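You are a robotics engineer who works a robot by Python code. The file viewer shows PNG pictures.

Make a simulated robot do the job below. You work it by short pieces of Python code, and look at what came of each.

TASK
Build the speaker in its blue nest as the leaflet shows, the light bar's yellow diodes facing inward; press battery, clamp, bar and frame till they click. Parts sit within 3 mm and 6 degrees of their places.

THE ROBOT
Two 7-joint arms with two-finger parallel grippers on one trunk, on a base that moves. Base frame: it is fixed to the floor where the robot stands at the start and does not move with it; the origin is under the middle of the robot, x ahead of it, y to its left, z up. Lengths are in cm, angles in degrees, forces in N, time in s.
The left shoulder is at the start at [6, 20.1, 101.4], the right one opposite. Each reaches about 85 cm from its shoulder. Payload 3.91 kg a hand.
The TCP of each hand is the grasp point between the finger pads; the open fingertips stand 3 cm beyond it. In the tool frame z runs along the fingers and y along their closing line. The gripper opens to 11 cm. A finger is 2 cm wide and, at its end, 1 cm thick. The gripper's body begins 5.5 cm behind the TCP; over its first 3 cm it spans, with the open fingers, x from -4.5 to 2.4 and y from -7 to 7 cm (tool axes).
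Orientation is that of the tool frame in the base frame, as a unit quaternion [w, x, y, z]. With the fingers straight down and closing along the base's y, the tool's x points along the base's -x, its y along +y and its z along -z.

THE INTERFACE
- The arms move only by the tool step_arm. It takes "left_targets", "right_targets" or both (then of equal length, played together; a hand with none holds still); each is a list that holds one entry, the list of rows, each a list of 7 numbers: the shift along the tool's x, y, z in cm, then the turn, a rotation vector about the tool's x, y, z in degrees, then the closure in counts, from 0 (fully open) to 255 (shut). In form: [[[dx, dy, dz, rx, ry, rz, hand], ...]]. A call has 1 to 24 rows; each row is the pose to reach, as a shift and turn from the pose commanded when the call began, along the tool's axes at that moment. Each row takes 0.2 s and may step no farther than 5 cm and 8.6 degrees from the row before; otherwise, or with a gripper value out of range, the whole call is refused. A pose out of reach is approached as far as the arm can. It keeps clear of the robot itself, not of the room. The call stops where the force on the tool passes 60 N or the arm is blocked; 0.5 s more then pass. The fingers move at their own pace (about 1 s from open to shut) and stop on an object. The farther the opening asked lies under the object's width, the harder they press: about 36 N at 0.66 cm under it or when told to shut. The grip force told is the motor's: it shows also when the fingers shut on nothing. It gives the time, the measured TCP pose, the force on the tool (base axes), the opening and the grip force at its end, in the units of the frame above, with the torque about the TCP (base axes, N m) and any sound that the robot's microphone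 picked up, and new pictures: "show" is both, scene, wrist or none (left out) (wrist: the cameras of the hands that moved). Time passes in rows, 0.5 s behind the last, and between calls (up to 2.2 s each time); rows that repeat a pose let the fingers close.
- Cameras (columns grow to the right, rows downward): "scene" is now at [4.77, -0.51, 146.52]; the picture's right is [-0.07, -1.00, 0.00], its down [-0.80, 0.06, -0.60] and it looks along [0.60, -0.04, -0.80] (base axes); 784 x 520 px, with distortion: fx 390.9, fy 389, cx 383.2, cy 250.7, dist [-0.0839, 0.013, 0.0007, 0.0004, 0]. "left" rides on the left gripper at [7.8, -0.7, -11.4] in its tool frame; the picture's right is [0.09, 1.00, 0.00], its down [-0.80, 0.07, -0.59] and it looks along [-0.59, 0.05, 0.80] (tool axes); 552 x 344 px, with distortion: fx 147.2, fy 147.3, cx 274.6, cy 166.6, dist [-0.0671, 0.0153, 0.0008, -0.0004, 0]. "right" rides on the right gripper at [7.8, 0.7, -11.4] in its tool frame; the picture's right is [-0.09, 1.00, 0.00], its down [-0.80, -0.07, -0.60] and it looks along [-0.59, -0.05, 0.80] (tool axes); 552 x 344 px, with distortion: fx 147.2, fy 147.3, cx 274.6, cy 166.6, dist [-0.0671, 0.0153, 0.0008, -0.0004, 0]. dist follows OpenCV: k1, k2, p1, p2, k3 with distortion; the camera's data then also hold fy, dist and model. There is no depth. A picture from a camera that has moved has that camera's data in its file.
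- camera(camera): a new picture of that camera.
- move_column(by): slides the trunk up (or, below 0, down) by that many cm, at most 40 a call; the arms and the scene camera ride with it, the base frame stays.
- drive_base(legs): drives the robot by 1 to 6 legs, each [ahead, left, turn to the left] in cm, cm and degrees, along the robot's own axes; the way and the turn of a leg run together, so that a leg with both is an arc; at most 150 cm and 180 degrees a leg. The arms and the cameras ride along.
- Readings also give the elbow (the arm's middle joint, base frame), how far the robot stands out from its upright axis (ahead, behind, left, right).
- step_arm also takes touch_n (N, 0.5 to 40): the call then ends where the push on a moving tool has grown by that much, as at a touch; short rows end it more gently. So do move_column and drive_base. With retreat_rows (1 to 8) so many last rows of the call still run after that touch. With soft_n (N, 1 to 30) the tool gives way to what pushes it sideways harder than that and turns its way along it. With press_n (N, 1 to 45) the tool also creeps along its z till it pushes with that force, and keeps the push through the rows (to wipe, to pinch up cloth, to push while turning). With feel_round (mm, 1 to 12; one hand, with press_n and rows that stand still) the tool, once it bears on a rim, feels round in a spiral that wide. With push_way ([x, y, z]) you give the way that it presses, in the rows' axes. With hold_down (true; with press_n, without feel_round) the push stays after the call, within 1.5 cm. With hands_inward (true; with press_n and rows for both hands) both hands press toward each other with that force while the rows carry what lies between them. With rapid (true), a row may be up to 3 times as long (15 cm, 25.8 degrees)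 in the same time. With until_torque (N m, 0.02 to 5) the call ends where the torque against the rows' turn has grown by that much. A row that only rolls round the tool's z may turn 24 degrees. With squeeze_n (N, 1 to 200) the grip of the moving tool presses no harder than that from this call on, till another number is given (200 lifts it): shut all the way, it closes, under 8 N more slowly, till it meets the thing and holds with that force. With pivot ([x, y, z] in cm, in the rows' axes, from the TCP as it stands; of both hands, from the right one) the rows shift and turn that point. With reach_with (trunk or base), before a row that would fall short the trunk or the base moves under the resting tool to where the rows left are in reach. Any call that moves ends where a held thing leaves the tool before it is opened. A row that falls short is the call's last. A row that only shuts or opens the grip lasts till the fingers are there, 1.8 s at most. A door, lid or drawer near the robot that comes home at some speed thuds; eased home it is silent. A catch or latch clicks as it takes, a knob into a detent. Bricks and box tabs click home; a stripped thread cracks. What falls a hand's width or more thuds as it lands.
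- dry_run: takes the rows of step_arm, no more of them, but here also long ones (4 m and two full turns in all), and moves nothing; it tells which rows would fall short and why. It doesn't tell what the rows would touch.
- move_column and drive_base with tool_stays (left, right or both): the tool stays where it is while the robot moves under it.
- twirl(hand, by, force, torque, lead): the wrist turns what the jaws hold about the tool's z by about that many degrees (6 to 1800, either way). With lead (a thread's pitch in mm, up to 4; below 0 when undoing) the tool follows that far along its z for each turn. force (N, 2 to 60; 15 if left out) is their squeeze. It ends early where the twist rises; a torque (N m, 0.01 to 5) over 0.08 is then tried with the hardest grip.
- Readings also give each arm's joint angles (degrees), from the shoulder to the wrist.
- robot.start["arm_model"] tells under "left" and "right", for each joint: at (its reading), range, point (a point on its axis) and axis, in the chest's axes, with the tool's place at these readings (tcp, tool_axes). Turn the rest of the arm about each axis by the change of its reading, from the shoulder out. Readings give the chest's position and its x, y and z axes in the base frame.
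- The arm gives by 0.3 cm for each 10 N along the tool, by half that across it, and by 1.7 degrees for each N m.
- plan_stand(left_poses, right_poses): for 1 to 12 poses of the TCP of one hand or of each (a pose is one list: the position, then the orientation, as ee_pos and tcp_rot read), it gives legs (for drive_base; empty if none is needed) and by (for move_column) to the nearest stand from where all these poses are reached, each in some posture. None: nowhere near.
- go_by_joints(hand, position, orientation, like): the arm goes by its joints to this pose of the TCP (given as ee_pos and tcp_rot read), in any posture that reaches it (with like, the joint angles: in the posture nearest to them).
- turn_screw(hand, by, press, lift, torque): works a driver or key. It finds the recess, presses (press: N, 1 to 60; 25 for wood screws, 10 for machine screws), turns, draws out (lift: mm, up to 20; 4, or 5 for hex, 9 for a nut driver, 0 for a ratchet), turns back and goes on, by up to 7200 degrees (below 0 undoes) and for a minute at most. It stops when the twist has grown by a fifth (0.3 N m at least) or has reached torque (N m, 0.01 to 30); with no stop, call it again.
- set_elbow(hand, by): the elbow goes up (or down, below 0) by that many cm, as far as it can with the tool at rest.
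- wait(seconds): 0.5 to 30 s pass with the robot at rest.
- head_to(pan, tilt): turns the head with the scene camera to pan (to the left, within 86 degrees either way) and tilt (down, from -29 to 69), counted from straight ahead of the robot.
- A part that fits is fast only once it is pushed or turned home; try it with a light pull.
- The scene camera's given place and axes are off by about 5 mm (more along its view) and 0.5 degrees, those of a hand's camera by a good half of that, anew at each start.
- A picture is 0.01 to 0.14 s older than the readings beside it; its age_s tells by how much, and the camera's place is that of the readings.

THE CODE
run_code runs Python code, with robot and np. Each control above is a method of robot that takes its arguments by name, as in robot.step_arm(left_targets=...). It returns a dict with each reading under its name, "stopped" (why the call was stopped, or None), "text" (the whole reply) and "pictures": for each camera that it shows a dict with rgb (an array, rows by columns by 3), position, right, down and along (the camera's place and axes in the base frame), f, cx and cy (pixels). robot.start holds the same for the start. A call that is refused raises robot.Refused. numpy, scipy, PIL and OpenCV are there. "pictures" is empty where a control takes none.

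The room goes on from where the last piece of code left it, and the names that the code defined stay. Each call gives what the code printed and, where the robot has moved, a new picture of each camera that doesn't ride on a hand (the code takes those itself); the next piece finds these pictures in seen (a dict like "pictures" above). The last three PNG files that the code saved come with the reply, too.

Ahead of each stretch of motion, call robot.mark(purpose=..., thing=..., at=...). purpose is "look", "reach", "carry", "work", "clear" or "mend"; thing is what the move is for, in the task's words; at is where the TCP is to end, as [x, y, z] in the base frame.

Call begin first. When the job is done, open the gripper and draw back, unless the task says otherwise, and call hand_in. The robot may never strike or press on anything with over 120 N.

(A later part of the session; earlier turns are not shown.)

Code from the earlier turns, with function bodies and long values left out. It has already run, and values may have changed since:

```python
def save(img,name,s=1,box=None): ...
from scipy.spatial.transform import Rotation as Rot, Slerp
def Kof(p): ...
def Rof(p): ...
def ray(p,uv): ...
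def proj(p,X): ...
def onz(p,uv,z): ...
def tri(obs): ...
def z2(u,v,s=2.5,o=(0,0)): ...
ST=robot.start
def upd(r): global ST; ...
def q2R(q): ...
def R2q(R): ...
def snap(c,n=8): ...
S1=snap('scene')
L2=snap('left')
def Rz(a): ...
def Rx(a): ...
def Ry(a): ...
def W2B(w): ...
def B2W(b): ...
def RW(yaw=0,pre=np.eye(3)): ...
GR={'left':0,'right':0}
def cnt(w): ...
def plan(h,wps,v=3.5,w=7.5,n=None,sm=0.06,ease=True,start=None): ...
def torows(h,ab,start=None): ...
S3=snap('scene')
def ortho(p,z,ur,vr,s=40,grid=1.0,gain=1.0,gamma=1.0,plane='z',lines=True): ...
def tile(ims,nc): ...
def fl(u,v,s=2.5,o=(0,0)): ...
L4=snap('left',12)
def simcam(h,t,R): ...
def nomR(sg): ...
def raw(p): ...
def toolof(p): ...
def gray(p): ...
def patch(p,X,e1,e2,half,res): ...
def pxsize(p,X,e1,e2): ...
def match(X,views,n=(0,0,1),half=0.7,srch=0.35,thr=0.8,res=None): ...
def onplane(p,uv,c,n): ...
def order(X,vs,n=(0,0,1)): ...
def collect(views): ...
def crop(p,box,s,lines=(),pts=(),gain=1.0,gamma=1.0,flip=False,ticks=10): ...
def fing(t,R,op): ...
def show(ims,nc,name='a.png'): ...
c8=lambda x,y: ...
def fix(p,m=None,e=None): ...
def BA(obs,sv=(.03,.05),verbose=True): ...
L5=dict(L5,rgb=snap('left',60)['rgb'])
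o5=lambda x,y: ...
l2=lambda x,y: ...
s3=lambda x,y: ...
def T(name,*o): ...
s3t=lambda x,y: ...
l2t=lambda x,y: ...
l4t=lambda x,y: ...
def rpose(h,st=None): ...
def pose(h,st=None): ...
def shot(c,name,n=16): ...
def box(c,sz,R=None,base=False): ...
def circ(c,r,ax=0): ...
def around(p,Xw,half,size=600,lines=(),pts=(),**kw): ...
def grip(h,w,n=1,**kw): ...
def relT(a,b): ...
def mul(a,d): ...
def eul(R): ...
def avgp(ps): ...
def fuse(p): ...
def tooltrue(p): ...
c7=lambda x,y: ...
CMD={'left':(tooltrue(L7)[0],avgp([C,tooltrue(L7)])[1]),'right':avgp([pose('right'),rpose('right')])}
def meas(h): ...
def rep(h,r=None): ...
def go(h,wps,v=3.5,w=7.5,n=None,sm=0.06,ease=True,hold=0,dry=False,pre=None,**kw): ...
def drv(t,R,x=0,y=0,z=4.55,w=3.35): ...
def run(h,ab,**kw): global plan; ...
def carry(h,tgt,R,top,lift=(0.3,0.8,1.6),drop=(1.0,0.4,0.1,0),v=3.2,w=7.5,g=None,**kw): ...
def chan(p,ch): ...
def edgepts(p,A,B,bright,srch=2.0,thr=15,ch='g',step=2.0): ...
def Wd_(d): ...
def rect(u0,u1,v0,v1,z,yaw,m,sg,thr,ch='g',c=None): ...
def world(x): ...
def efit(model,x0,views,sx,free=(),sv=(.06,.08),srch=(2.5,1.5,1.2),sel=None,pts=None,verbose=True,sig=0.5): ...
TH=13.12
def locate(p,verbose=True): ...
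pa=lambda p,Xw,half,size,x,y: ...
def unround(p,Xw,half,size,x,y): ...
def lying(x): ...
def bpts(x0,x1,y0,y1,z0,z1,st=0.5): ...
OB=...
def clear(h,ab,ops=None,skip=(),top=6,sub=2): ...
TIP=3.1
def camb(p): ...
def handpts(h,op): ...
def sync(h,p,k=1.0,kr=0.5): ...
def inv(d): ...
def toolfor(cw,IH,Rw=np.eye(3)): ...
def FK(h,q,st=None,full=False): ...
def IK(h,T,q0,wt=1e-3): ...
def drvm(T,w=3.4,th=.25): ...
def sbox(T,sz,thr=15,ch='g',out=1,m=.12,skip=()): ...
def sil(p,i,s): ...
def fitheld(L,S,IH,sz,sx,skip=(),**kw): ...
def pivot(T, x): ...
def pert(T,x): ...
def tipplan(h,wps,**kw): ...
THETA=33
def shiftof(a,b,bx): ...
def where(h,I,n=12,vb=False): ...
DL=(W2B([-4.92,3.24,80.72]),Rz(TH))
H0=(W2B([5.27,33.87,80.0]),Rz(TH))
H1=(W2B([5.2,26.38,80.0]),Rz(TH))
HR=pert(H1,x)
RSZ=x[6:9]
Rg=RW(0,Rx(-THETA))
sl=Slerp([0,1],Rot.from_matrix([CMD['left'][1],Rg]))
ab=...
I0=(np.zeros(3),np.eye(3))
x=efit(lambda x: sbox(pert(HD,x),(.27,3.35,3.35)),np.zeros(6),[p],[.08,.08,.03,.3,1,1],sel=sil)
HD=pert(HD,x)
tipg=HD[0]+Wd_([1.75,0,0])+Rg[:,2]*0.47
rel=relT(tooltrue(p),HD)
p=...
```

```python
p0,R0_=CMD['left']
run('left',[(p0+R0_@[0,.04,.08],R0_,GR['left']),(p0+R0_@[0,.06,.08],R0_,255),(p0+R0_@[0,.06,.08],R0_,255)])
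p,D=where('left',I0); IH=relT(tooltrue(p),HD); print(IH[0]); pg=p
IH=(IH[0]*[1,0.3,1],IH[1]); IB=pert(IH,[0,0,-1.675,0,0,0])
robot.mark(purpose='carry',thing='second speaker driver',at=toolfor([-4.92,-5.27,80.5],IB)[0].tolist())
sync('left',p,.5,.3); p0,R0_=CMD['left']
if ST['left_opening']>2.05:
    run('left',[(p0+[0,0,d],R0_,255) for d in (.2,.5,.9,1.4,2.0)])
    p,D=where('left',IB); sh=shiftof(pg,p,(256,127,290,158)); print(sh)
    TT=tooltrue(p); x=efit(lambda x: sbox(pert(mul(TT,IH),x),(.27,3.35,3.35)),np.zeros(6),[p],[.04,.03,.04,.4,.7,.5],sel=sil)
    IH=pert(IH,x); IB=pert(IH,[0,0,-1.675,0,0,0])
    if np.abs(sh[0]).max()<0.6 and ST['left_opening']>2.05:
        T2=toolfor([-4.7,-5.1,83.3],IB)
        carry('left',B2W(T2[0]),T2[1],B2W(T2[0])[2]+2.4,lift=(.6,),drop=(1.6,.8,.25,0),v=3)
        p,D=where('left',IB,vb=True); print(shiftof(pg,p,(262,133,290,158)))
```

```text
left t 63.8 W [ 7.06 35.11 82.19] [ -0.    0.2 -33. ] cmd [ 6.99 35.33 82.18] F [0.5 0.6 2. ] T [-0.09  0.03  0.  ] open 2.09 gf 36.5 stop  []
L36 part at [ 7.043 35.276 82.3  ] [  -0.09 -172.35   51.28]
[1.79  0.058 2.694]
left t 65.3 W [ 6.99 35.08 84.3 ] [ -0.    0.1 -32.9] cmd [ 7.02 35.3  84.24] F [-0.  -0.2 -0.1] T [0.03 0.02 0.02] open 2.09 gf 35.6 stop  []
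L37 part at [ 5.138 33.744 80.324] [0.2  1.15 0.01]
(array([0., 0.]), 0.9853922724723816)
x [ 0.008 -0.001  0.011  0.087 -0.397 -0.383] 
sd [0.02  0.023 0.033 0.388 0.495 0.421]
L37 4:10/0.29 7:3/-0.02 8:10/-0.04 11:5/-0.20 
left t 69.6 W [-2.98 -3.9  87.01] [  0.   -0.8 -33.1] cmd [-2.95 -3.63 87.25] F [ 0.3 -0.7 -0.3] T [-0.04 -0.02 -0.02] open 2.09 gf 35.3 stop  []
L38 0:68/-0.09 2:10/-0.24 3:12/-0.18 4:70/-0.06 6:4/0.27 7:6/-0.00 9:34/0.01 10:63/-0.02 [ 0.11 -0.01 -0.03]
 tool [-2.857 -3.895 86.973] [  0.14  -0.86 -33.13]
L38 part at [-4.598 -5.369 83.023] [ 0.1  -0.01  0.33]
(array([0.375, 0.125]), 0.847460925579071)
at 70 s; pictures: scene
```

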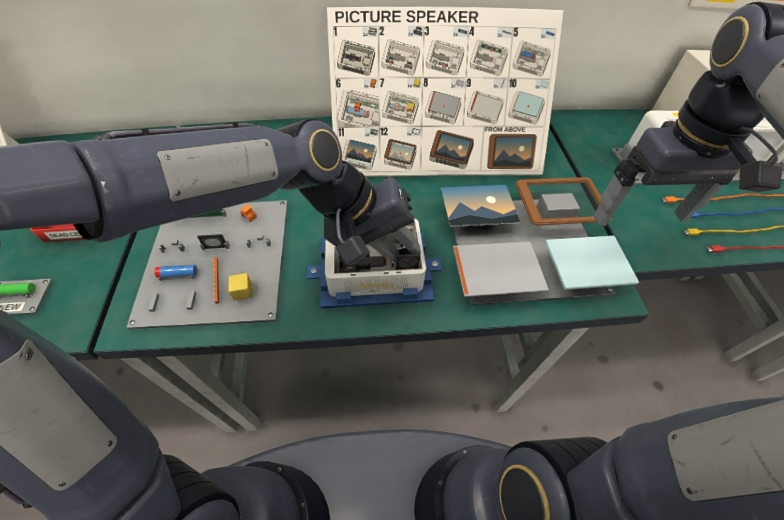

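```python
sync('left',p,.8,.3)
run('left',[toolfor([u,-5.26,z],IB)+(255,) for u,z in ((-4.8,83.05),(-4.87,82.8),(-4.9,82.45),(-4.9,82.2))],touch_n=3)
p,D=where('left',IB,vb=True); e=B2W(D[0])-[-4.92,-5.275,82.2]
if not ST['stopped'] and np.abs(e[:2]).max()<0.11:
    sync('left',p,.9,0)
    run('left',[toolfor([-4.95,-5.27,z],IB)+(255,) for z in (82.12,81.98,81.82,81.62,81.4,81.15,80.9,80.7,80.55,80.42)],touch_n=3.5)
    p,D=where('left',IB)
D=mul(tooltrue(p),IH)
show([around(q,B2W(D[0]),3.2,500,drvm(D,3.35,.27)[:12],gamma=.6) for q in (p,)],1)
```

```text
left t 70.8 W [-3.09 -3.81 86.26] [ -0.   -0.8 -33.1] cmd [-3.15 -3.79 86.15] F [ 1.  -0.4 -0.6] T [0.01 0.01 0.01] open 2.09 gf 36.2 stop  []
L39 0:70/-0.09 2:3/-0.26 3:8/-0.19 4:71/-0.06 6:5/0.28 7:3/-0.01 9:24/-0.02 10:62/-0.01 [ 0.02 -0.04 -0.12]
 tool [-3.069 -3.843 86.136] [  0.1   -0.86 -33.11]
L39 part at [-4.809 -5.314 82.185] [ 0.11 -0.02  0.3 ]
at 71 s; pictures: scene, a.png
```

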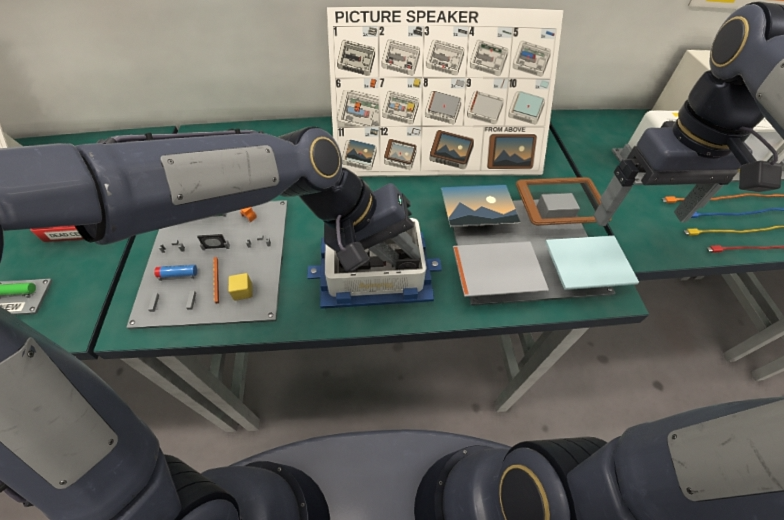

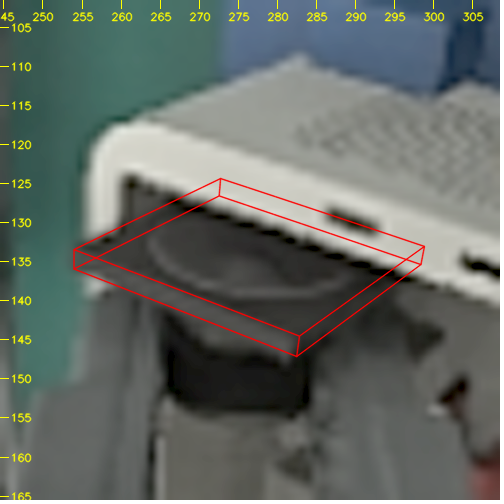

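```python
sync('left',p,1,0)
run('left',[toolfor([-4.95,-5.27,z],IB)+(255,) for z in (82.15,82.05,81.9,81.7,81.45,81.2,80.95,80.72,80.55,80.42)],touch_n=3.5)
p,D=where('left',IB)
if B2W(D[0])[2]<80.9:
    p0,R0_=CMD['left']; g=round(cnt(2.5))
    robot.mark(purpose='clear',thing='second speaker driver',at=(p0+R0_@[0,0,-2.4]).tolist())
    run('left',[(p0+[0,0,.04],R0_,g)]*2+[(p0+[0,0,.04]+R0_@[0,-y,z],R0_,g) for y,z in((-.08,-.15),(-.12,-.5),(-.15,-1.1),(-.1,-1.8),(0,-2.4))])
    p,D=where('left',IB)
shot('scene','S22'); locate(S22,False)
DR=(W2B([-4.92,-5.275,80.72]),Rz(TH))
show([around(q,B2W(DR[0])+[1,0,2],3.2,500,drvm(DR,3.35,.27),gamma=.6) for q in (S22,p)],2)
```

```text
left t 73.2 W [-3.24 -3.84 84.91] [ -0.1  -0.8 -33.2] cmd [-3.2  -3.8  84.91] F [ 0.1 -1.5 -1.5] T [-0.04 -0.02  0.04] open 2.09 gf 36.1 stop stopped in row 9 (left hand): the force on the tool changed by as much as was asked; the c []
L40 part at [-4.964 -5.29  80.851] [-0.08 -0.04  0.31]
left t 75.4 W [-3.45 -2.48 86.97] [ -0.3  -0.5 -33.2] cmd [-3.23 -2.48 86.95] F [0.2 0.5 0.6] T [ 0.01 -0.   -0.03] open 2.46 gf 0.0 stop  []
L41 part at [-5.1   -3.782 82.848] [ 0.01  0.02 -0.28]
at 75 s; pictures: scene, a.png
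```

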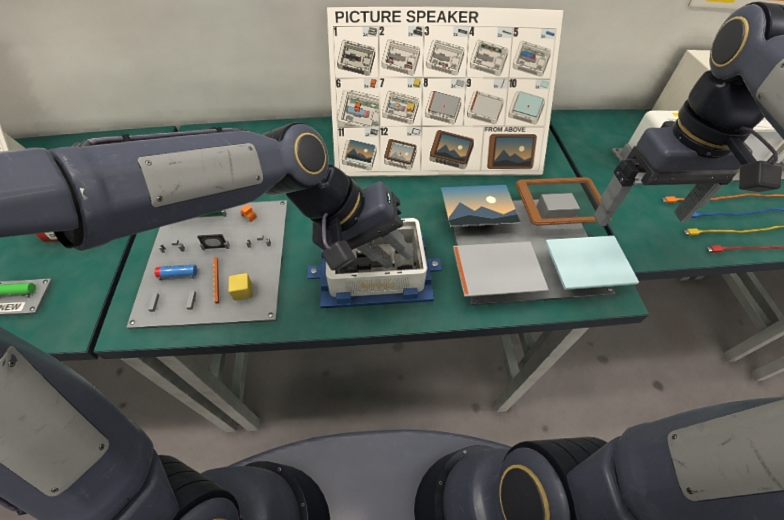

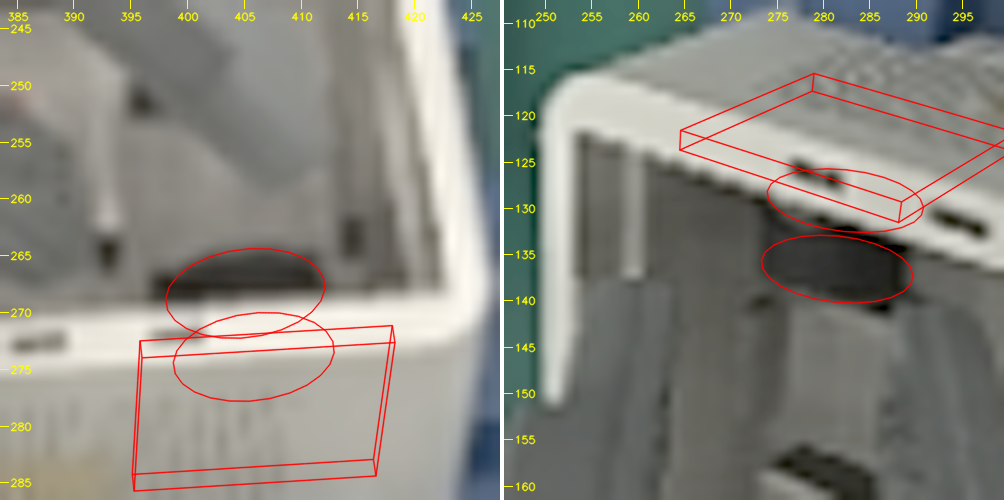

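```python
sync('left',p,.8,.5)
Rg=RW(90); cr=B2W(HR[0]); tipg=W2B([cr[0],cr[1],81.72-0.58])
sl=Slerp([0,1],Rot.from_matrix([CMD['left'][1],Rg]))
OB.pop('drv2',None)
ab=tipplan('left',[(W2B([-3,-3,86.5]),sl(.04).as_matrix()),(W2B([0,10,87.5]),sl(.45).as_matrix()),(tipg+[0,0,4.5],sl(.97).as_matrix(),cnt(1.3)),(tipg+[0,0,1.5],Rg)],v=3.2)
run('left',ab,dry=True); clear('left',ab)
robot.mark(purpose='reach',thing='passive radiator',at=(tipg-Rg[:,2]*TIP).tolist())
run('left',ab)
p,D=where('left',I0,vb=True); shot('scene','S23'); locate(S23,False)
x=efit(lambda x: sbox(pert(HR,x),RSZ),np.zeros(6),[p],[.05,.05,.02,.2,.5,.5],sel=sil)
show([around(q,B2W(HR[0]),3.2,500,box(HR[0],RSZ,HR[1],True),gamma=.6) for q in (S23,p)],2)
```

```text
every row is in reach
clear 15 [(0.9, 14, 'f+', 'rad'), (0.91, 14, 'f-', 'rad'), (1.07, 0, 'f+', 'ledF'), (1.09, 0, 'f+', 'rimF'), (1.88, 0, 'f-', 'rimF'), (1.93, 3, 'f+', 'rimL')]
left t 78.8 W [ 5.25 26.21 85.99] [90.  -0.1  0. ] cmd [ 5.23 26.4  85.74] F [ 0.6 -0.1 -0.6] T [-0.02  0.03  0.05] open 1.31 gf 0.1 stop  []
L42 8:78/-0.01 9:82/0.02 10:122/0.01 [-0.02  0.06 -0.01]
 tool [ 5.228 26.262 85.977] [90.06 -0.11 -0.01]
L42 part at [ 5.228 26.262 85.977] [-127.3   127.16   -0.13]
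x [ 0.04  -0.002 -0.001 -0.     0.212 -0.021] 
sd [0.015 0.048 0.02  0.2   0.38  0.393]
L42 3:1/0.58 5:15/0.03 6:10/0.20 8:3/0.24 11:5/-0.39
at 79 s; pictures: scene, a.png
```

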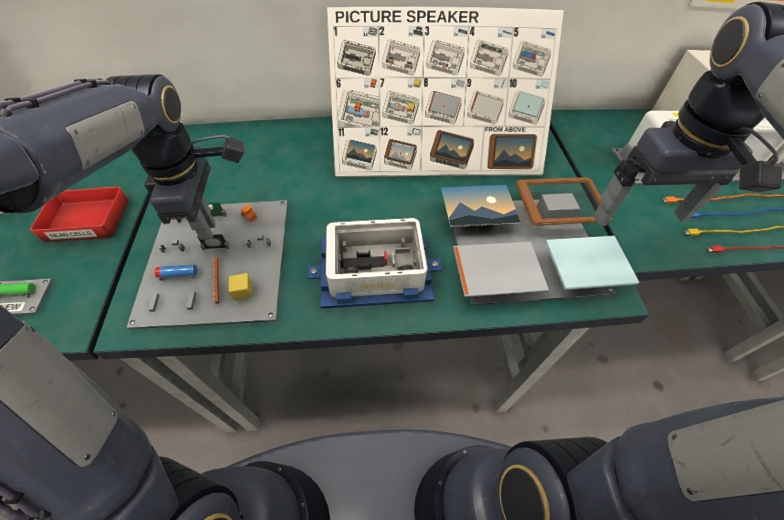

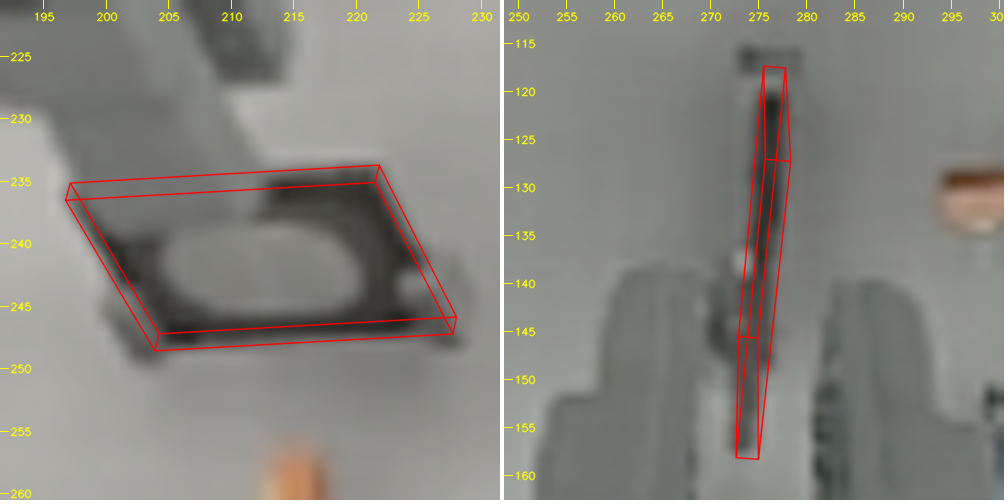

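```python
HR=pert(HR,x); sync('left',p,.8,.3)
cr=B2W(HR[0]); tipg=W2B([cr[0],cr[1],81.72-0.6])
run('left',tipplan('left',[(tipg,Rg)],v=.7))
p,D=where('left',I0); rel=relT(tooltrue(p),HR); print(rel[0],'depth',TIP-rel[0][2]+1.67)
if 0.48<TIP-rel[0][2]+1.67<0.75:
    grip('left',0); p,D=where('left',I0); IH=relT(tooltrue(p),HR); print(IH); pg=p
    robot.mark(purpose='carry',thing='passive radiator',at=W2B([-4.92,-1.02,87.1]).tolist())
    sync('left',p,.5,.3); p0,R0_=CMD['left']
    run('left',[(p0+[0,0,d],R0_,255) for d in (.2,.5,.9,1.4,2.0)])
    p,D=where('left',IH); shot('scene','S23'); locate(S23,False)
    show([around(q,B2W(D[0]),3.2,600,box(D[0],RSZ,D[1],True),gamma=.6) for q in (S23,p)],2)
```

```text
left t 80.0 W [ 5.38 26.44 84.26] [90.1 -0.1  0. ] cmd [ 5.27 26.39 84.22] F [-0.3  0.2  0.2] T [-0.02 -0.04  0.  ] open 1.31 gf 0.0 stop  []
L43 part at [ 5.339 26.439 84.255] [-127.13  127.26   -0.21]
[0.044 0.077 4.203] depth 0.5672630608678753
left t 80.8 W [ 5.37 26.41 84.32] [90.1 -0.1  0. ] cmd [ 5.27 26.39 84.22] F [0.8 0.4 0. ] T [ 0.01 -0.04 -0.03] open 0.19 gf 36.2 stop  []
L44 part at [ 5.323 26.422 84.309] [-127.14  127.26   -0.18]
(array([0.027, 0.06 , 4.257]), array([[ 0.001, -1.   , -0.   ],
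       [-1.   , -0.001, -0.004],
       [ 0.004,  0.   , -1.   ]]))
left t 82.2 W [ 5.23 26.32 86.25] [90.  -0.1  0.1] cmd [ 5.3  26.41 86.26] F [-0.4  0.2 -0.1] T [-0.   -0.01  0.02] open 0.19 gf 35.6 stop  []
L45 part at [ 5.176 26.317 81.958] [-0.    0.05 -0.11]
at 82 s; pictures: scene, a.png
```

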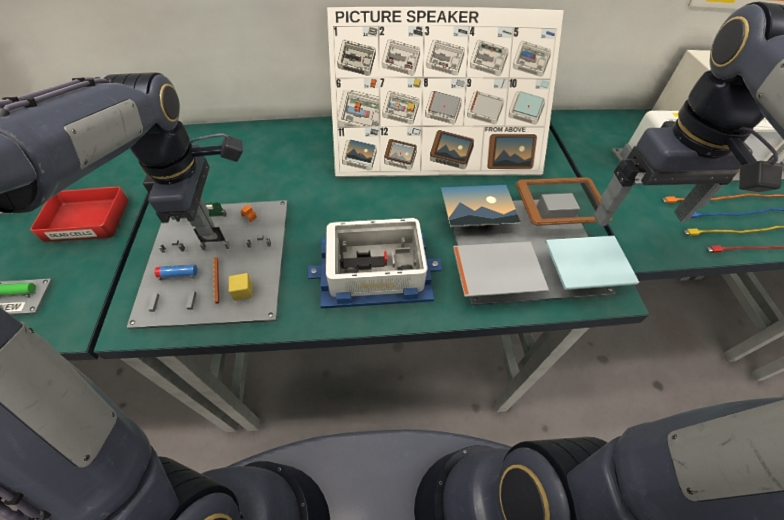

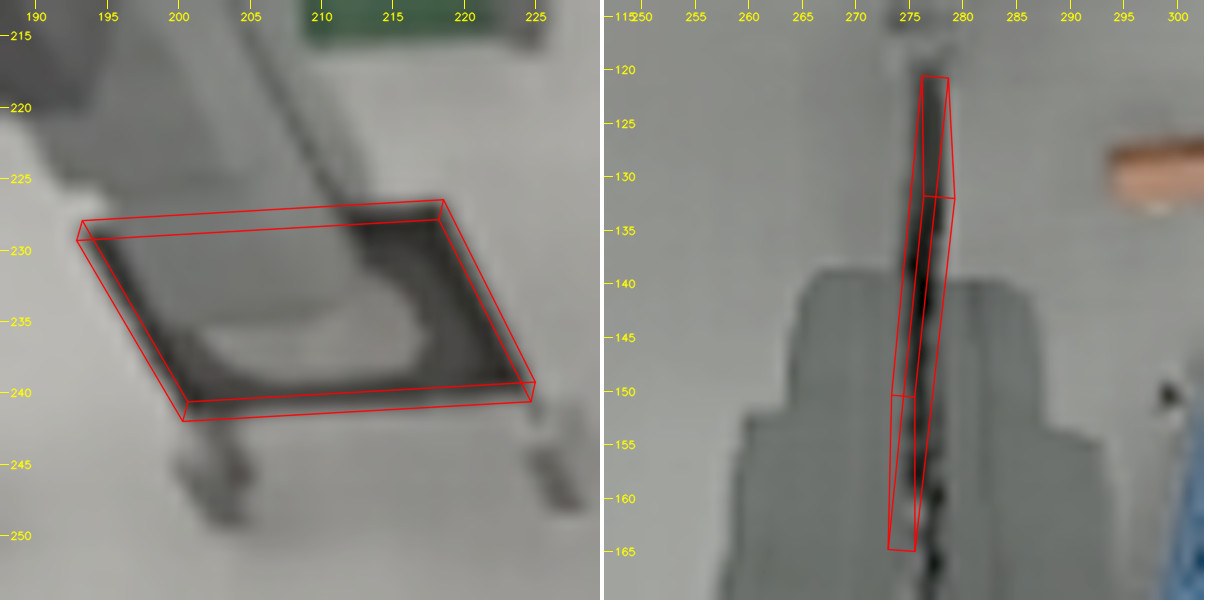

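```python
pa=p; Sa=S23
upd(robot.wait(seconds=1.0)); rep('left')
p,D=where('left',IH); shot('scene','S23')
s1=shiftof(pa,p,(271,116,283,134)); s2=shiftof(Sa,S23,(200,236,226,243)); s3=shiftof(Sa,S23,(190,215,212,227)); print(s1,s2,s3)
IH=(np.array([IH[0][0],0,IH[0][2]]),np.array([[0,-1.,0],[-1,0,0],[0,0,-1]])); IB=pert(IH,[0,0,-1.67,0,0,0])
if np.abs(s2[0]-s3[0]).max()<0.2 and ST['left_opening']>0.15:
    T2=toolfor([-4.7,-1.02,83.3],IB)
    carry('left',B2W(T2[0]),T2[1],B2W(T2[0])[2]+2.4,lift=(.6,),drop=(1.6,.8,.25,0),v=2.8)
    p,D=where('left',IB,24,vb=True); shot('scene','S23'); locate(S23,False); D=mul(tooltrue(p),IH)
    show([around(q,B2W(D[0]),3.2,600,box(D[0],RSZ,D[1],True),gamma=.6) for q in (S23,)]+[crop(p,(200,40,330,170),5,drvm(DR,3.35,.27)+drvm(DL,3.35,.27),gamma=.6)],2)
```

```text
left t 83.2 W [ 5.22 26.31 86.24] [90.1 -0.1  0. ] cmd [ 5.3  26.41 86.26] F [-0.1 -0.5 -0.1] T [-0.01  0.    0.  ] open 0.19 gf 36.2 stop  []
L46 part at [ 5.161 26.308 81.948] [-0.01  0.06 -0.11]
(array([0.   , 0.625]), 0.9866846203804016) (array([0.125, 0.125]), 0.9929527044296265) (array([0., 0.]), 0.9921472072601318)
left t 87.4 W [-4.81 -1.04 89.17] [90.1 -0.1  0.1] cmd [-4.7  -0.99 89.23] F [ 0.2 -0.7 -0.3] T [-0.04  0.01 -0.01] open 0.19 gf 35.9 stop  []
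L47 0:32/-0.15 1:49/0.04 2:44/-0.08 3:21/-0.05 4:26/-0.19 5:48/0.05 6:42/-0.09 [0.04 0.03 0.05]
 tool [-4.769 -1.011 89.226] [90.09 -0.09  0.06]
L47 part at [-4.76  -1.033 83.298] [ 0.06 -0.09  0.09]
at 87 s; pictures: scene, a.png
```

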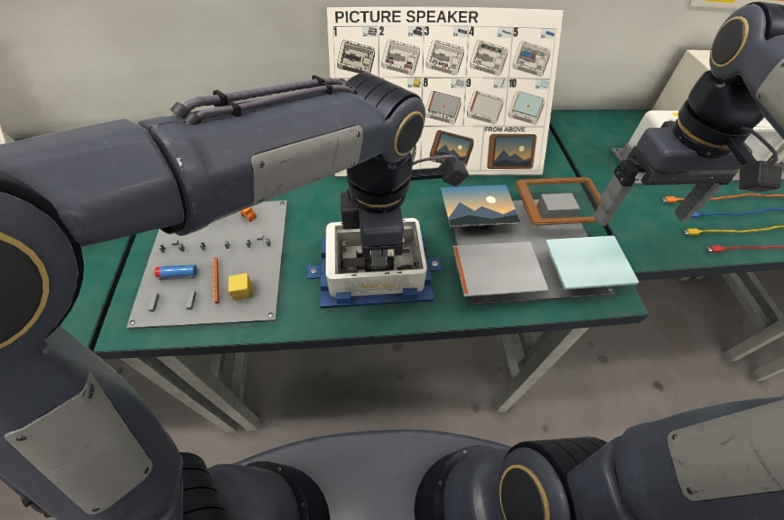

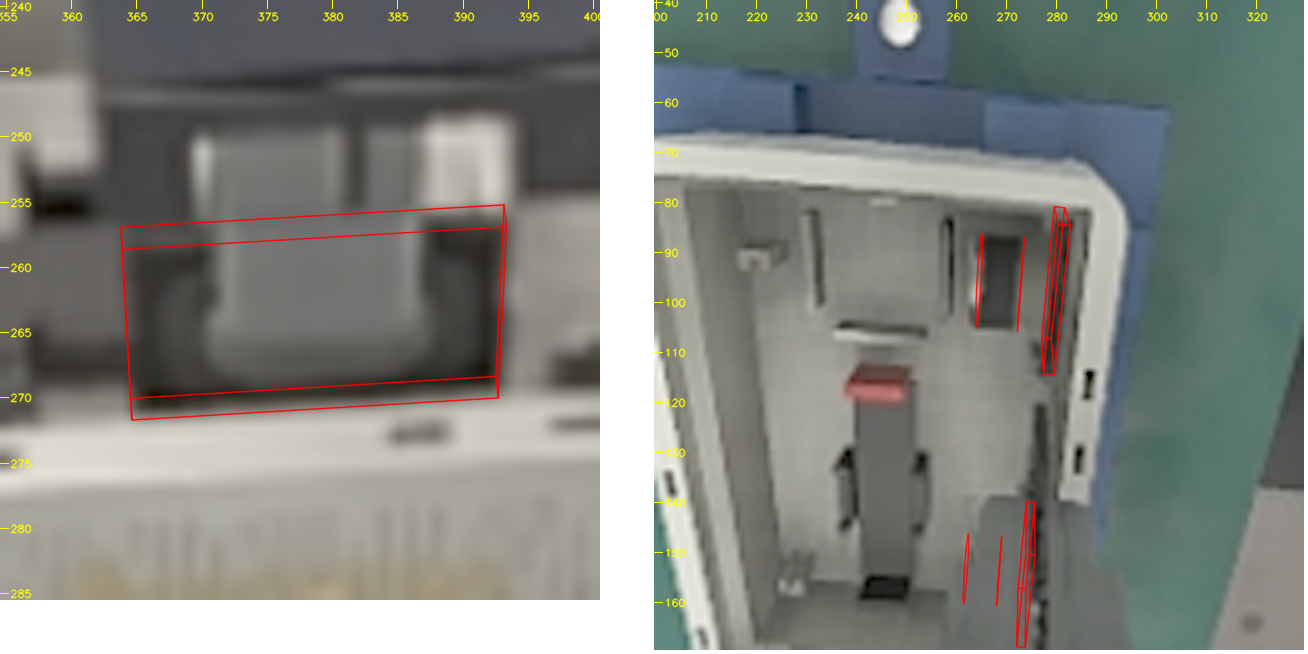

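```python
sync('left',p,.8,.3)
run('left',[toolfor([u,-1.01,z],IB)+(255,) for u,z in ((-4.83,83.05),(-4.88,82.75),(-4.91,82.4),(-4.91,82.2))],touch_n=3)
p,D=where('left',IB); e=B2W(D[0])-[-4.93,-1.01,82.2]
if not ST['stopped'] and np.abs(e[:2]).max()<0.16:
    sync('left',p,.9,0)
    run('left',[toolfor([-4.94,-1.01,z],IB)+(255,) for z in (82.15,82.05,81.9,81.72,81.52,81.35,81.22,81.15)],touch_n=2.5)
    p,D=where('left',IB)
show([crop(p,(250,90,305,150),10,gamma=.6)],1)
```

```text
left t 88.5 W [-4.95 -1.04 88.08] [90.1 -0.1  0. ] cmd [-4.91 -0.98 88.13] F [-0.4 -0.3  0.4] T [-0.    0.04  0.01] open 0.19 gf 36.0 stop  []
L48 part at [-4.888 -0.92  82.174] [ 0.04 -0.06  0.09]
left t 90.6 W [-4.97 -0.95 87.22] [90.  -0.2  0. ] cmd [-4.94 -0.98 87.22] F [ 0.6 -0.6  0. ] T [-0.01  0.01  0.01] open 0.19 gf 35.5 stop stopped in row 8 (left hand): the force on the tool changed by as much as was asked; the c []
L49 part at [-4.964 -0.95  81.324] [ 0.01 -0.19  0.07]
at 91 s; pictures: scene, a.png
```

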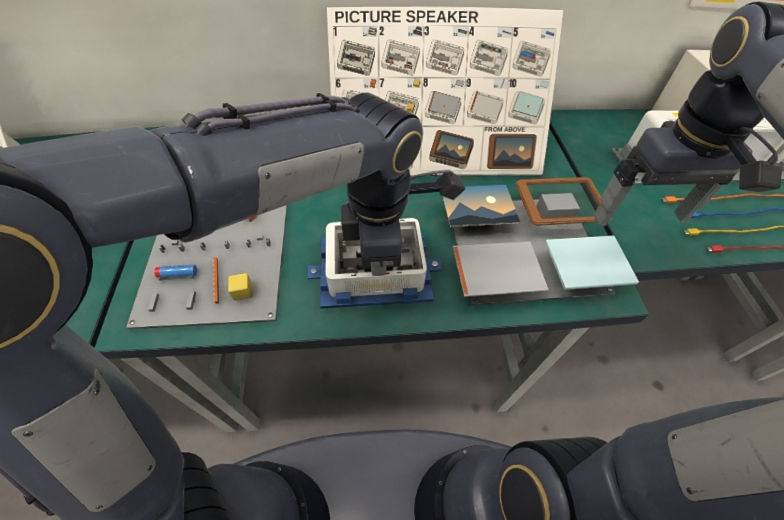

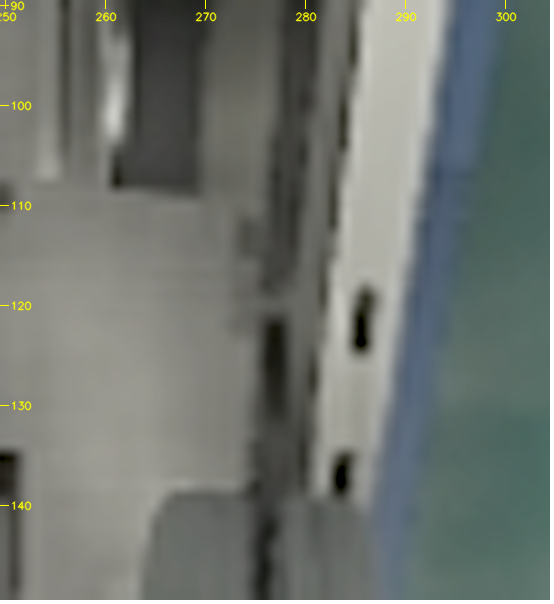

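```python
robot.mark(purpose='clear',thing='passive radiator',at=CMD['left'][0].tolist())
grip('left',0.75)
p,D=where('left',I0,20)
RS=(W2B([-4.92,-1.02,80.72]),Rz(TH))
show([crop(p,(240,75,305,160),8,box(RS[0],RSZ,RS[1],True)+drvm(DR,3.35,.27),gamma=.6)],1,'b.png')
TIP=3.15
H2=(W2B([12.7,30.85,80.05]),Rz(TH))
x=efit(lambda x: sbox(pert(H2,x),x[6:9],ch='r'),[0,0,0,0,0,0,.16,9.45,3.4],[L34,L35,L18,L19,L2,L4,L11,L42,S10],[.2,.2,.1,.3,2,1,.03,.2,.2],sel=sil)
HP=pert(H2,x); PSZ=x[6:9]; print(B2W(HP[0]),PSZ)
uu=B2W(HP[0])[0]
show([ortho(q,uu-.08,(78,82.6),(25.3,36.3),75,plane='u',gamma=.6,lines=False) for q in (L11,L34,L18,L4)]+[ortho(q,81.7,(10.5,15),(25.3,36.3),75,gamma=.6,lines=False) for q in (L17,L43)],2)
```

```text
left t 91.5 W [-4.98 -1.   87.26] [90.   0.1  0.1] cmd [-4.94 -0.98 87.22] F [-0.4 -0.8  0.6] T [0.02 0.01 0.01] open 0.76 gf 0.1 stop  []
L50 part at [-4.979 -0.962 87.222] [ 127.28 -127.22   -0.27]
x [-0.018 -0.059  0.002  0.168 -2.653  0.404  0.145  9.446  3.384] 
sd [0.011 0.027 0.007 0.123 0.539 0.174 0.026 0.06  0.013]
L34 4:16/-0.13 7:3/-0.35 8:8/0.14 
L35 4:15/-0.04 7:6/0.06 8:7/0.18 
L18 4:15/-0.09 7:10/0.22 9:4/-0.07 10:3/-0.04 
L19 4:18/-0.04 7:19/-0.01 9:4/0.28 10:6/-0.36 
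L2 4:18/0.02 9:2/-0.35 10:4/-0.15 
L4 4:26/-0.11 7:21/0.27 9:6/0.12 10:4/-0.27 
L11 4:43/0.06 7:70/-0.08 8:2/0.48 
L42 4:25/0.26 7:4/0.04 10:4/-0.74 
S10 4:24/0.01 7:14/0.05 9:7/-0.15 10:4/0.05 
[12.682 30.791 80.052] [0.145 9.446 3.384]
at 91 s; pictures: scene, b.png, a.png
```

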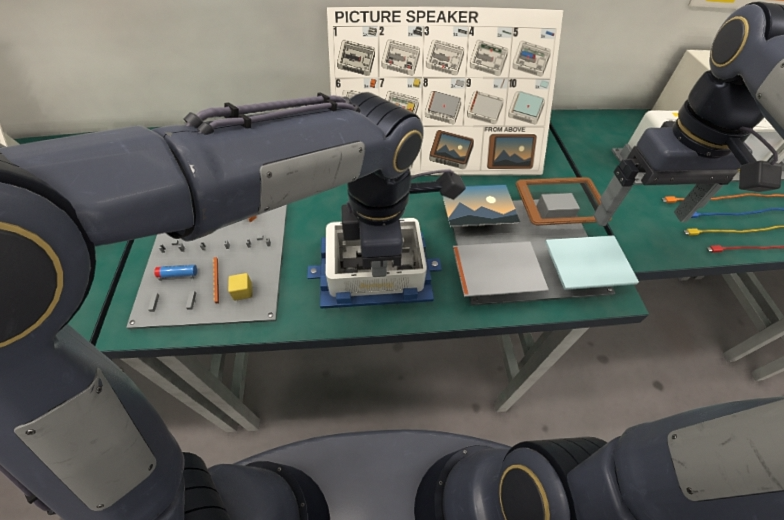

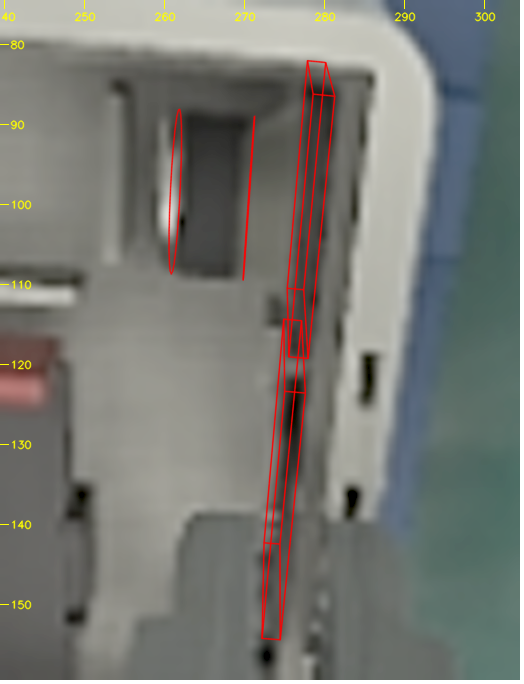

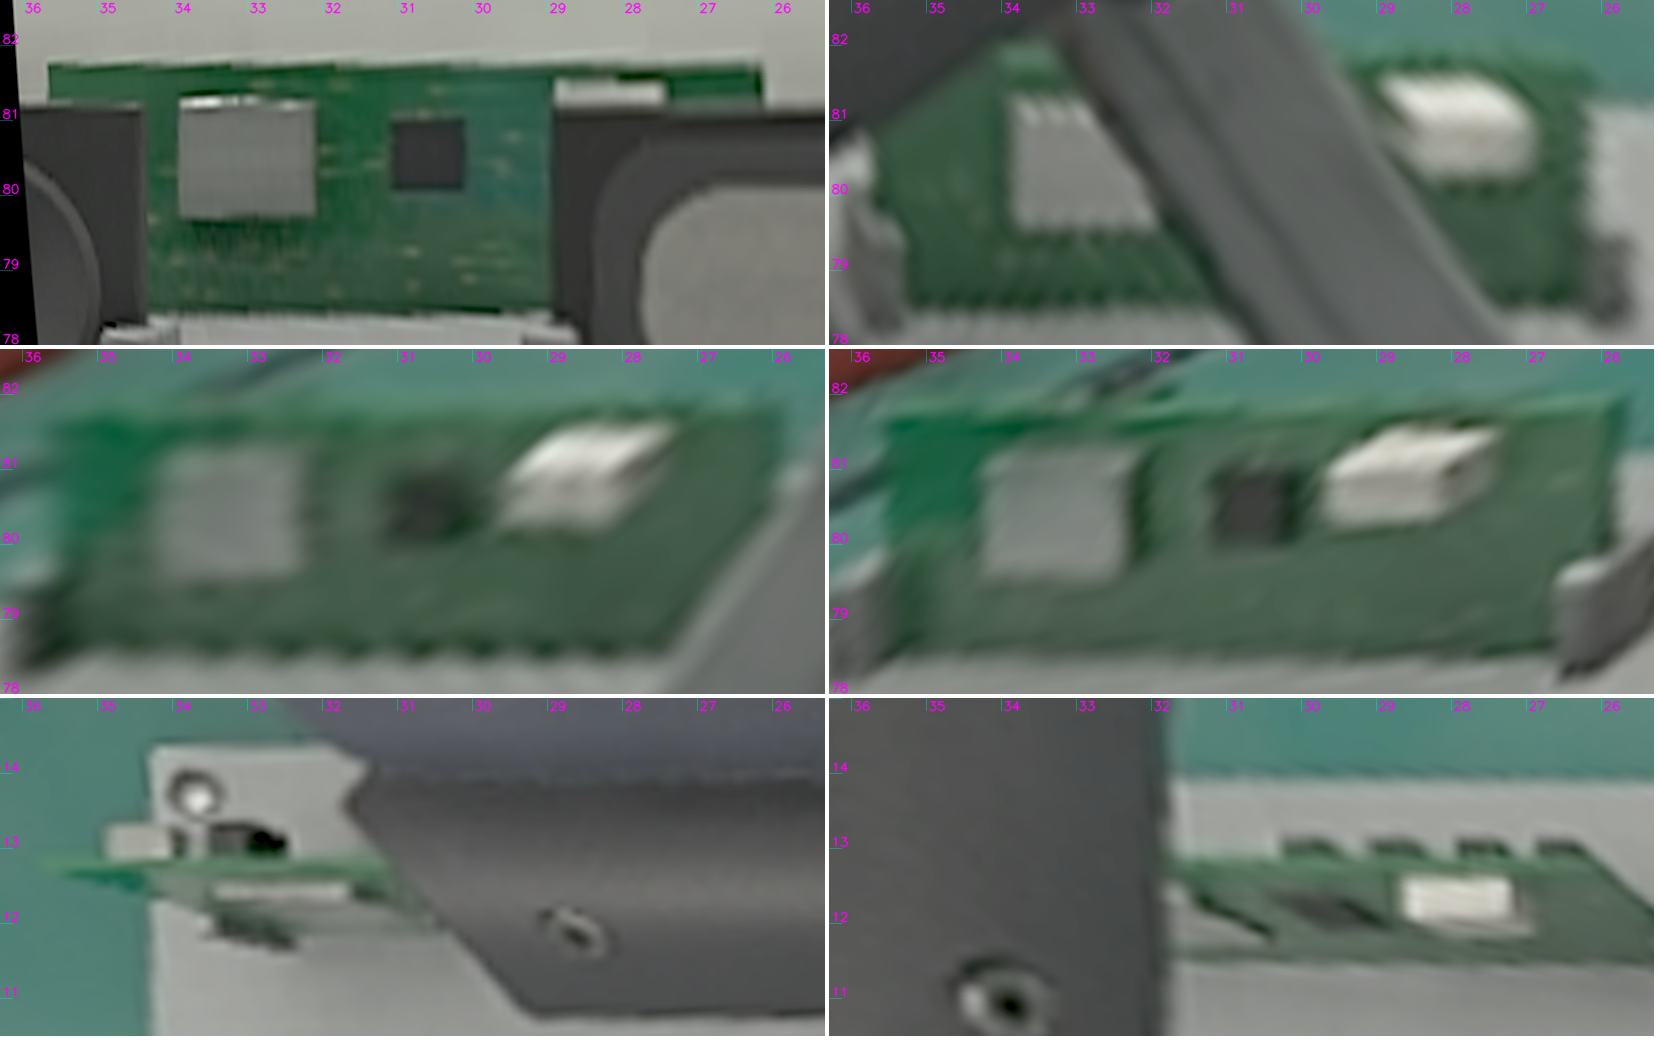

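```python
OB.pop('rad',None); sync('left',p,.8,.5)
cp=B2W(HP[0]); Rg=RW(0.3); tipg=W2B([cp[0]-.05,cp[1],81.73-0.8])
sl=Slerp([0,1],Rot.from_matrix([CMD['left'][1],Rg]))
ab=tipplan('left',[(W2B([-4,.5,86.5]),sl(.06).as_matrix(),cnt(1.5)),(W2B([2,12,87.5]),sl(.45).as_matrix(),cnt(6)),(tipg+[0,0,4.5],sl(.97).as_matrix(),cnt(10.4)),(tipg+[0,0,1.7],Rg)],v=3.2)
run('left',ab,dry=True); clear('left',ab)
robot.mark(purpose='reach',thing='circuit board',at=(tipg-Rg[:,2]*TIP).tolist())
run('left',ab)
p,D=where('left',I0,vb=True); shot('scene','S23'); locate(S23,False)
x=efit(lambda x: sbox(pert(HP,x),[.15,x[6],3.38],ch='r'),[0,0,0,0,0,0,9.45],[p,L17,L11,L34,L18],[.08,.08,.02,.2,1.5,.5,.1],sel=sil)
print(B2W(pert(HP,x)[0]))
show([around(q,B2W(HP[0]),6.2,1000,box(pert(HP,x)[0],[.15,x[6],3.38],pert(HP,x)[1],True),gamma=.6)[250:750] for q in (p,)],1)
```

```text
every row is in reach
clear 15 [(0.67, 0, 'f+', 'rimF'), (0.78, 14, 'f+', 'pcb'), (0.81, 14, 'f-', 'pcb'), (1.34, 0, 'f-', 'rimF'), (1.77, 0, 'f+', 'ledF'), (1.98, 0, 'f-', 'ledF')]
left t 95.0 W [12.67 30.69 85.8 ] [ 0.4 -0.1 -0.1] cmd [12.63 30.79 85.78] F [ 0.5 -0.   0. ] T [-0.02 -0.01  0.  ] open 10.46 gf 0.0 stop  []
L51 9:60/-0.00 10:71/-0.01 11:77/-0.01 [-0.06 -0.03  0.13]
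 tool [12.605 30.662 85.927] [ 0.43 -0.03 -0.1 ]
L51 part at [12.605 30.662 85.927] [ -0.67 179.97  -0.16]
x [ 0.046  0.097  0.002 -0.083  2.175 -0.305  9.572] 
sd [0.011 0.014 0.006 0.112 0.36  0.187 0.027]
L51 4:34/0.01 7:23/-0.24 8:6/-0.11 9:5/-0.00 
L11 4:43/0.03 7:71/-0.04 8:2/0.08 9:2/-0.08 
L34 4:16/-0.09 7:4/0.12 8:8/-0.08 
L18 4:15/-0.04 7:9/0.59 9:4/-0.07 10:4/0.16 
[12.727 30.889 80.057]
at 95 s; pictures: scene, a.png
```

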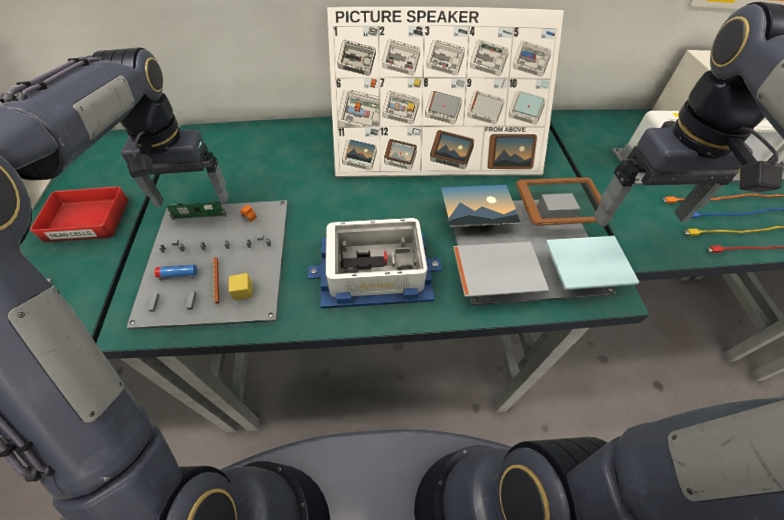

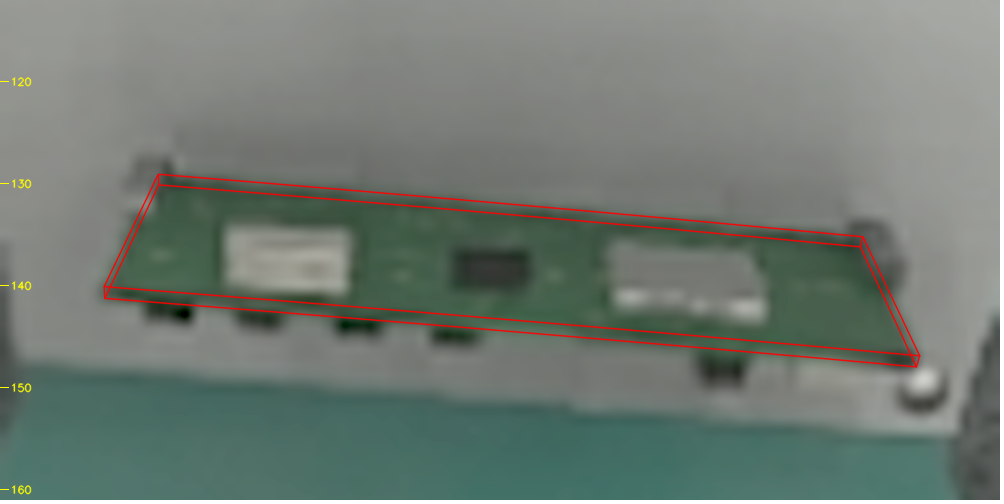

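```python
HP=pert(HP,x); PSZ=np.array([.15,9.55,3.38]); sync('left',p,.8,.3)
cp=B2W(HP[0]); Rg=RW(0.1); tipg=W2B([cp[0],cp[1],81.74-0.8])
run('left',tipplan('left',[(tipg+[0,0,1.1],Rg),(tipg,Rg)],v=.7))
p,D=where('left',I0); rel=relT(tooltrue(p),HP); print(rel[0],'depth',TIP-rel[0][2]+1.69)
if 0.6<TIP-rel[0][2]+1.69<0.95:
    p0,R0_=CMD['left']; run('left',[(p0+R0_@[0,rel[0][1]*.7,0],R0_,255)]*3)
    p,D=where('left',I0); IH=relT(tooltrue(p),HP); print(IH); pg=p
    if ST['left_opening']>9.2 and ST['left_grasp_force']>30:
        robot.mark(purpose='carry',thing='circuit board',at=W2B([2.5,-.6,86.1]).tolist())
        sync('left',p,.5,.3); p0,R0_=CMD['left']
        run('left',[(p0+[0,0,d],R0_,255) for d in (.2,.5,.9,1.4,2.0)])
        p,D=where('left',IH); shot('scene','S23'); locate(S23,False)
        show([around(q,B2W(D[0]),6.2,800,box(D[0],PSZ,D[1],True),gamma=.6)[200:600] for q in (S23,p)],2)
show([ortho(q,81.05,(1.5,3.5),vr,200,grid=.25,gain=1.7,lines=False) for q in (L5,L47) for vr in ((3.2,5.2),(-6.4,-4.4))]+[ortho(q,81.05,(1.5,3.5),(3.2,5.2),200,grid=.25,gain=1.7,lines=False) for q in (L4,L10)]+[ortho(L50,81.05,(1.5,3.5),vr,200,grid=.25,gain=1.7,lines=False) for vr in ((3.2,5.2),(-6.4,-4.4))],4,'b.png')
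```

```text
left t 96.7 W [12.78 30.95 84.08] [-0.1 -0.  -0.1] cmd [12.73 30.89 84.09] F [ 0.   0.1 -0.7] T [-0.   -0.02 -0.01] open 10.46 gf 0.1 stop  []
L52 part at [12.784 30.946 84.134] [  0.13 179.98  -0.2 ]
[ 0.057 -0.048  4.078] depth 0.7624241168715393
left t 98.1 W [12.82 30.85 84.07] [-0.   0.1 -0.2] cmd [12.73 30.86 84.09] F [0.5 0.7 1.8] T [-0.04 -0.03 -0.04] open 9.49 gf 35.9 stop  []
L53 part at [12.758 30.871 84.17 ] [  -0.07 -179.89    0.27]
(array([0.022, 0.03 , 4.113]), array([[-1.   ,  0.003,  0.01 ],
       [ 0.003,  1.   , -0.004],
       [-0.01 , -0.004, -1.   ]]))
left t 99.4 W [12.77 30.82 86.09] [-0.1  0.1 -0.1] cmd [12.74 30.86 86.13] F [-0.1  0.5 -0.1] T [-0.01  0.03  0.  ] open 9.49 gf 36.4 stop  []
L54 part at [12.672 30.894 81.967] [ 0.15 -0.46  0.06]
at 99 s; pictures: scene, a.png, b.png
```

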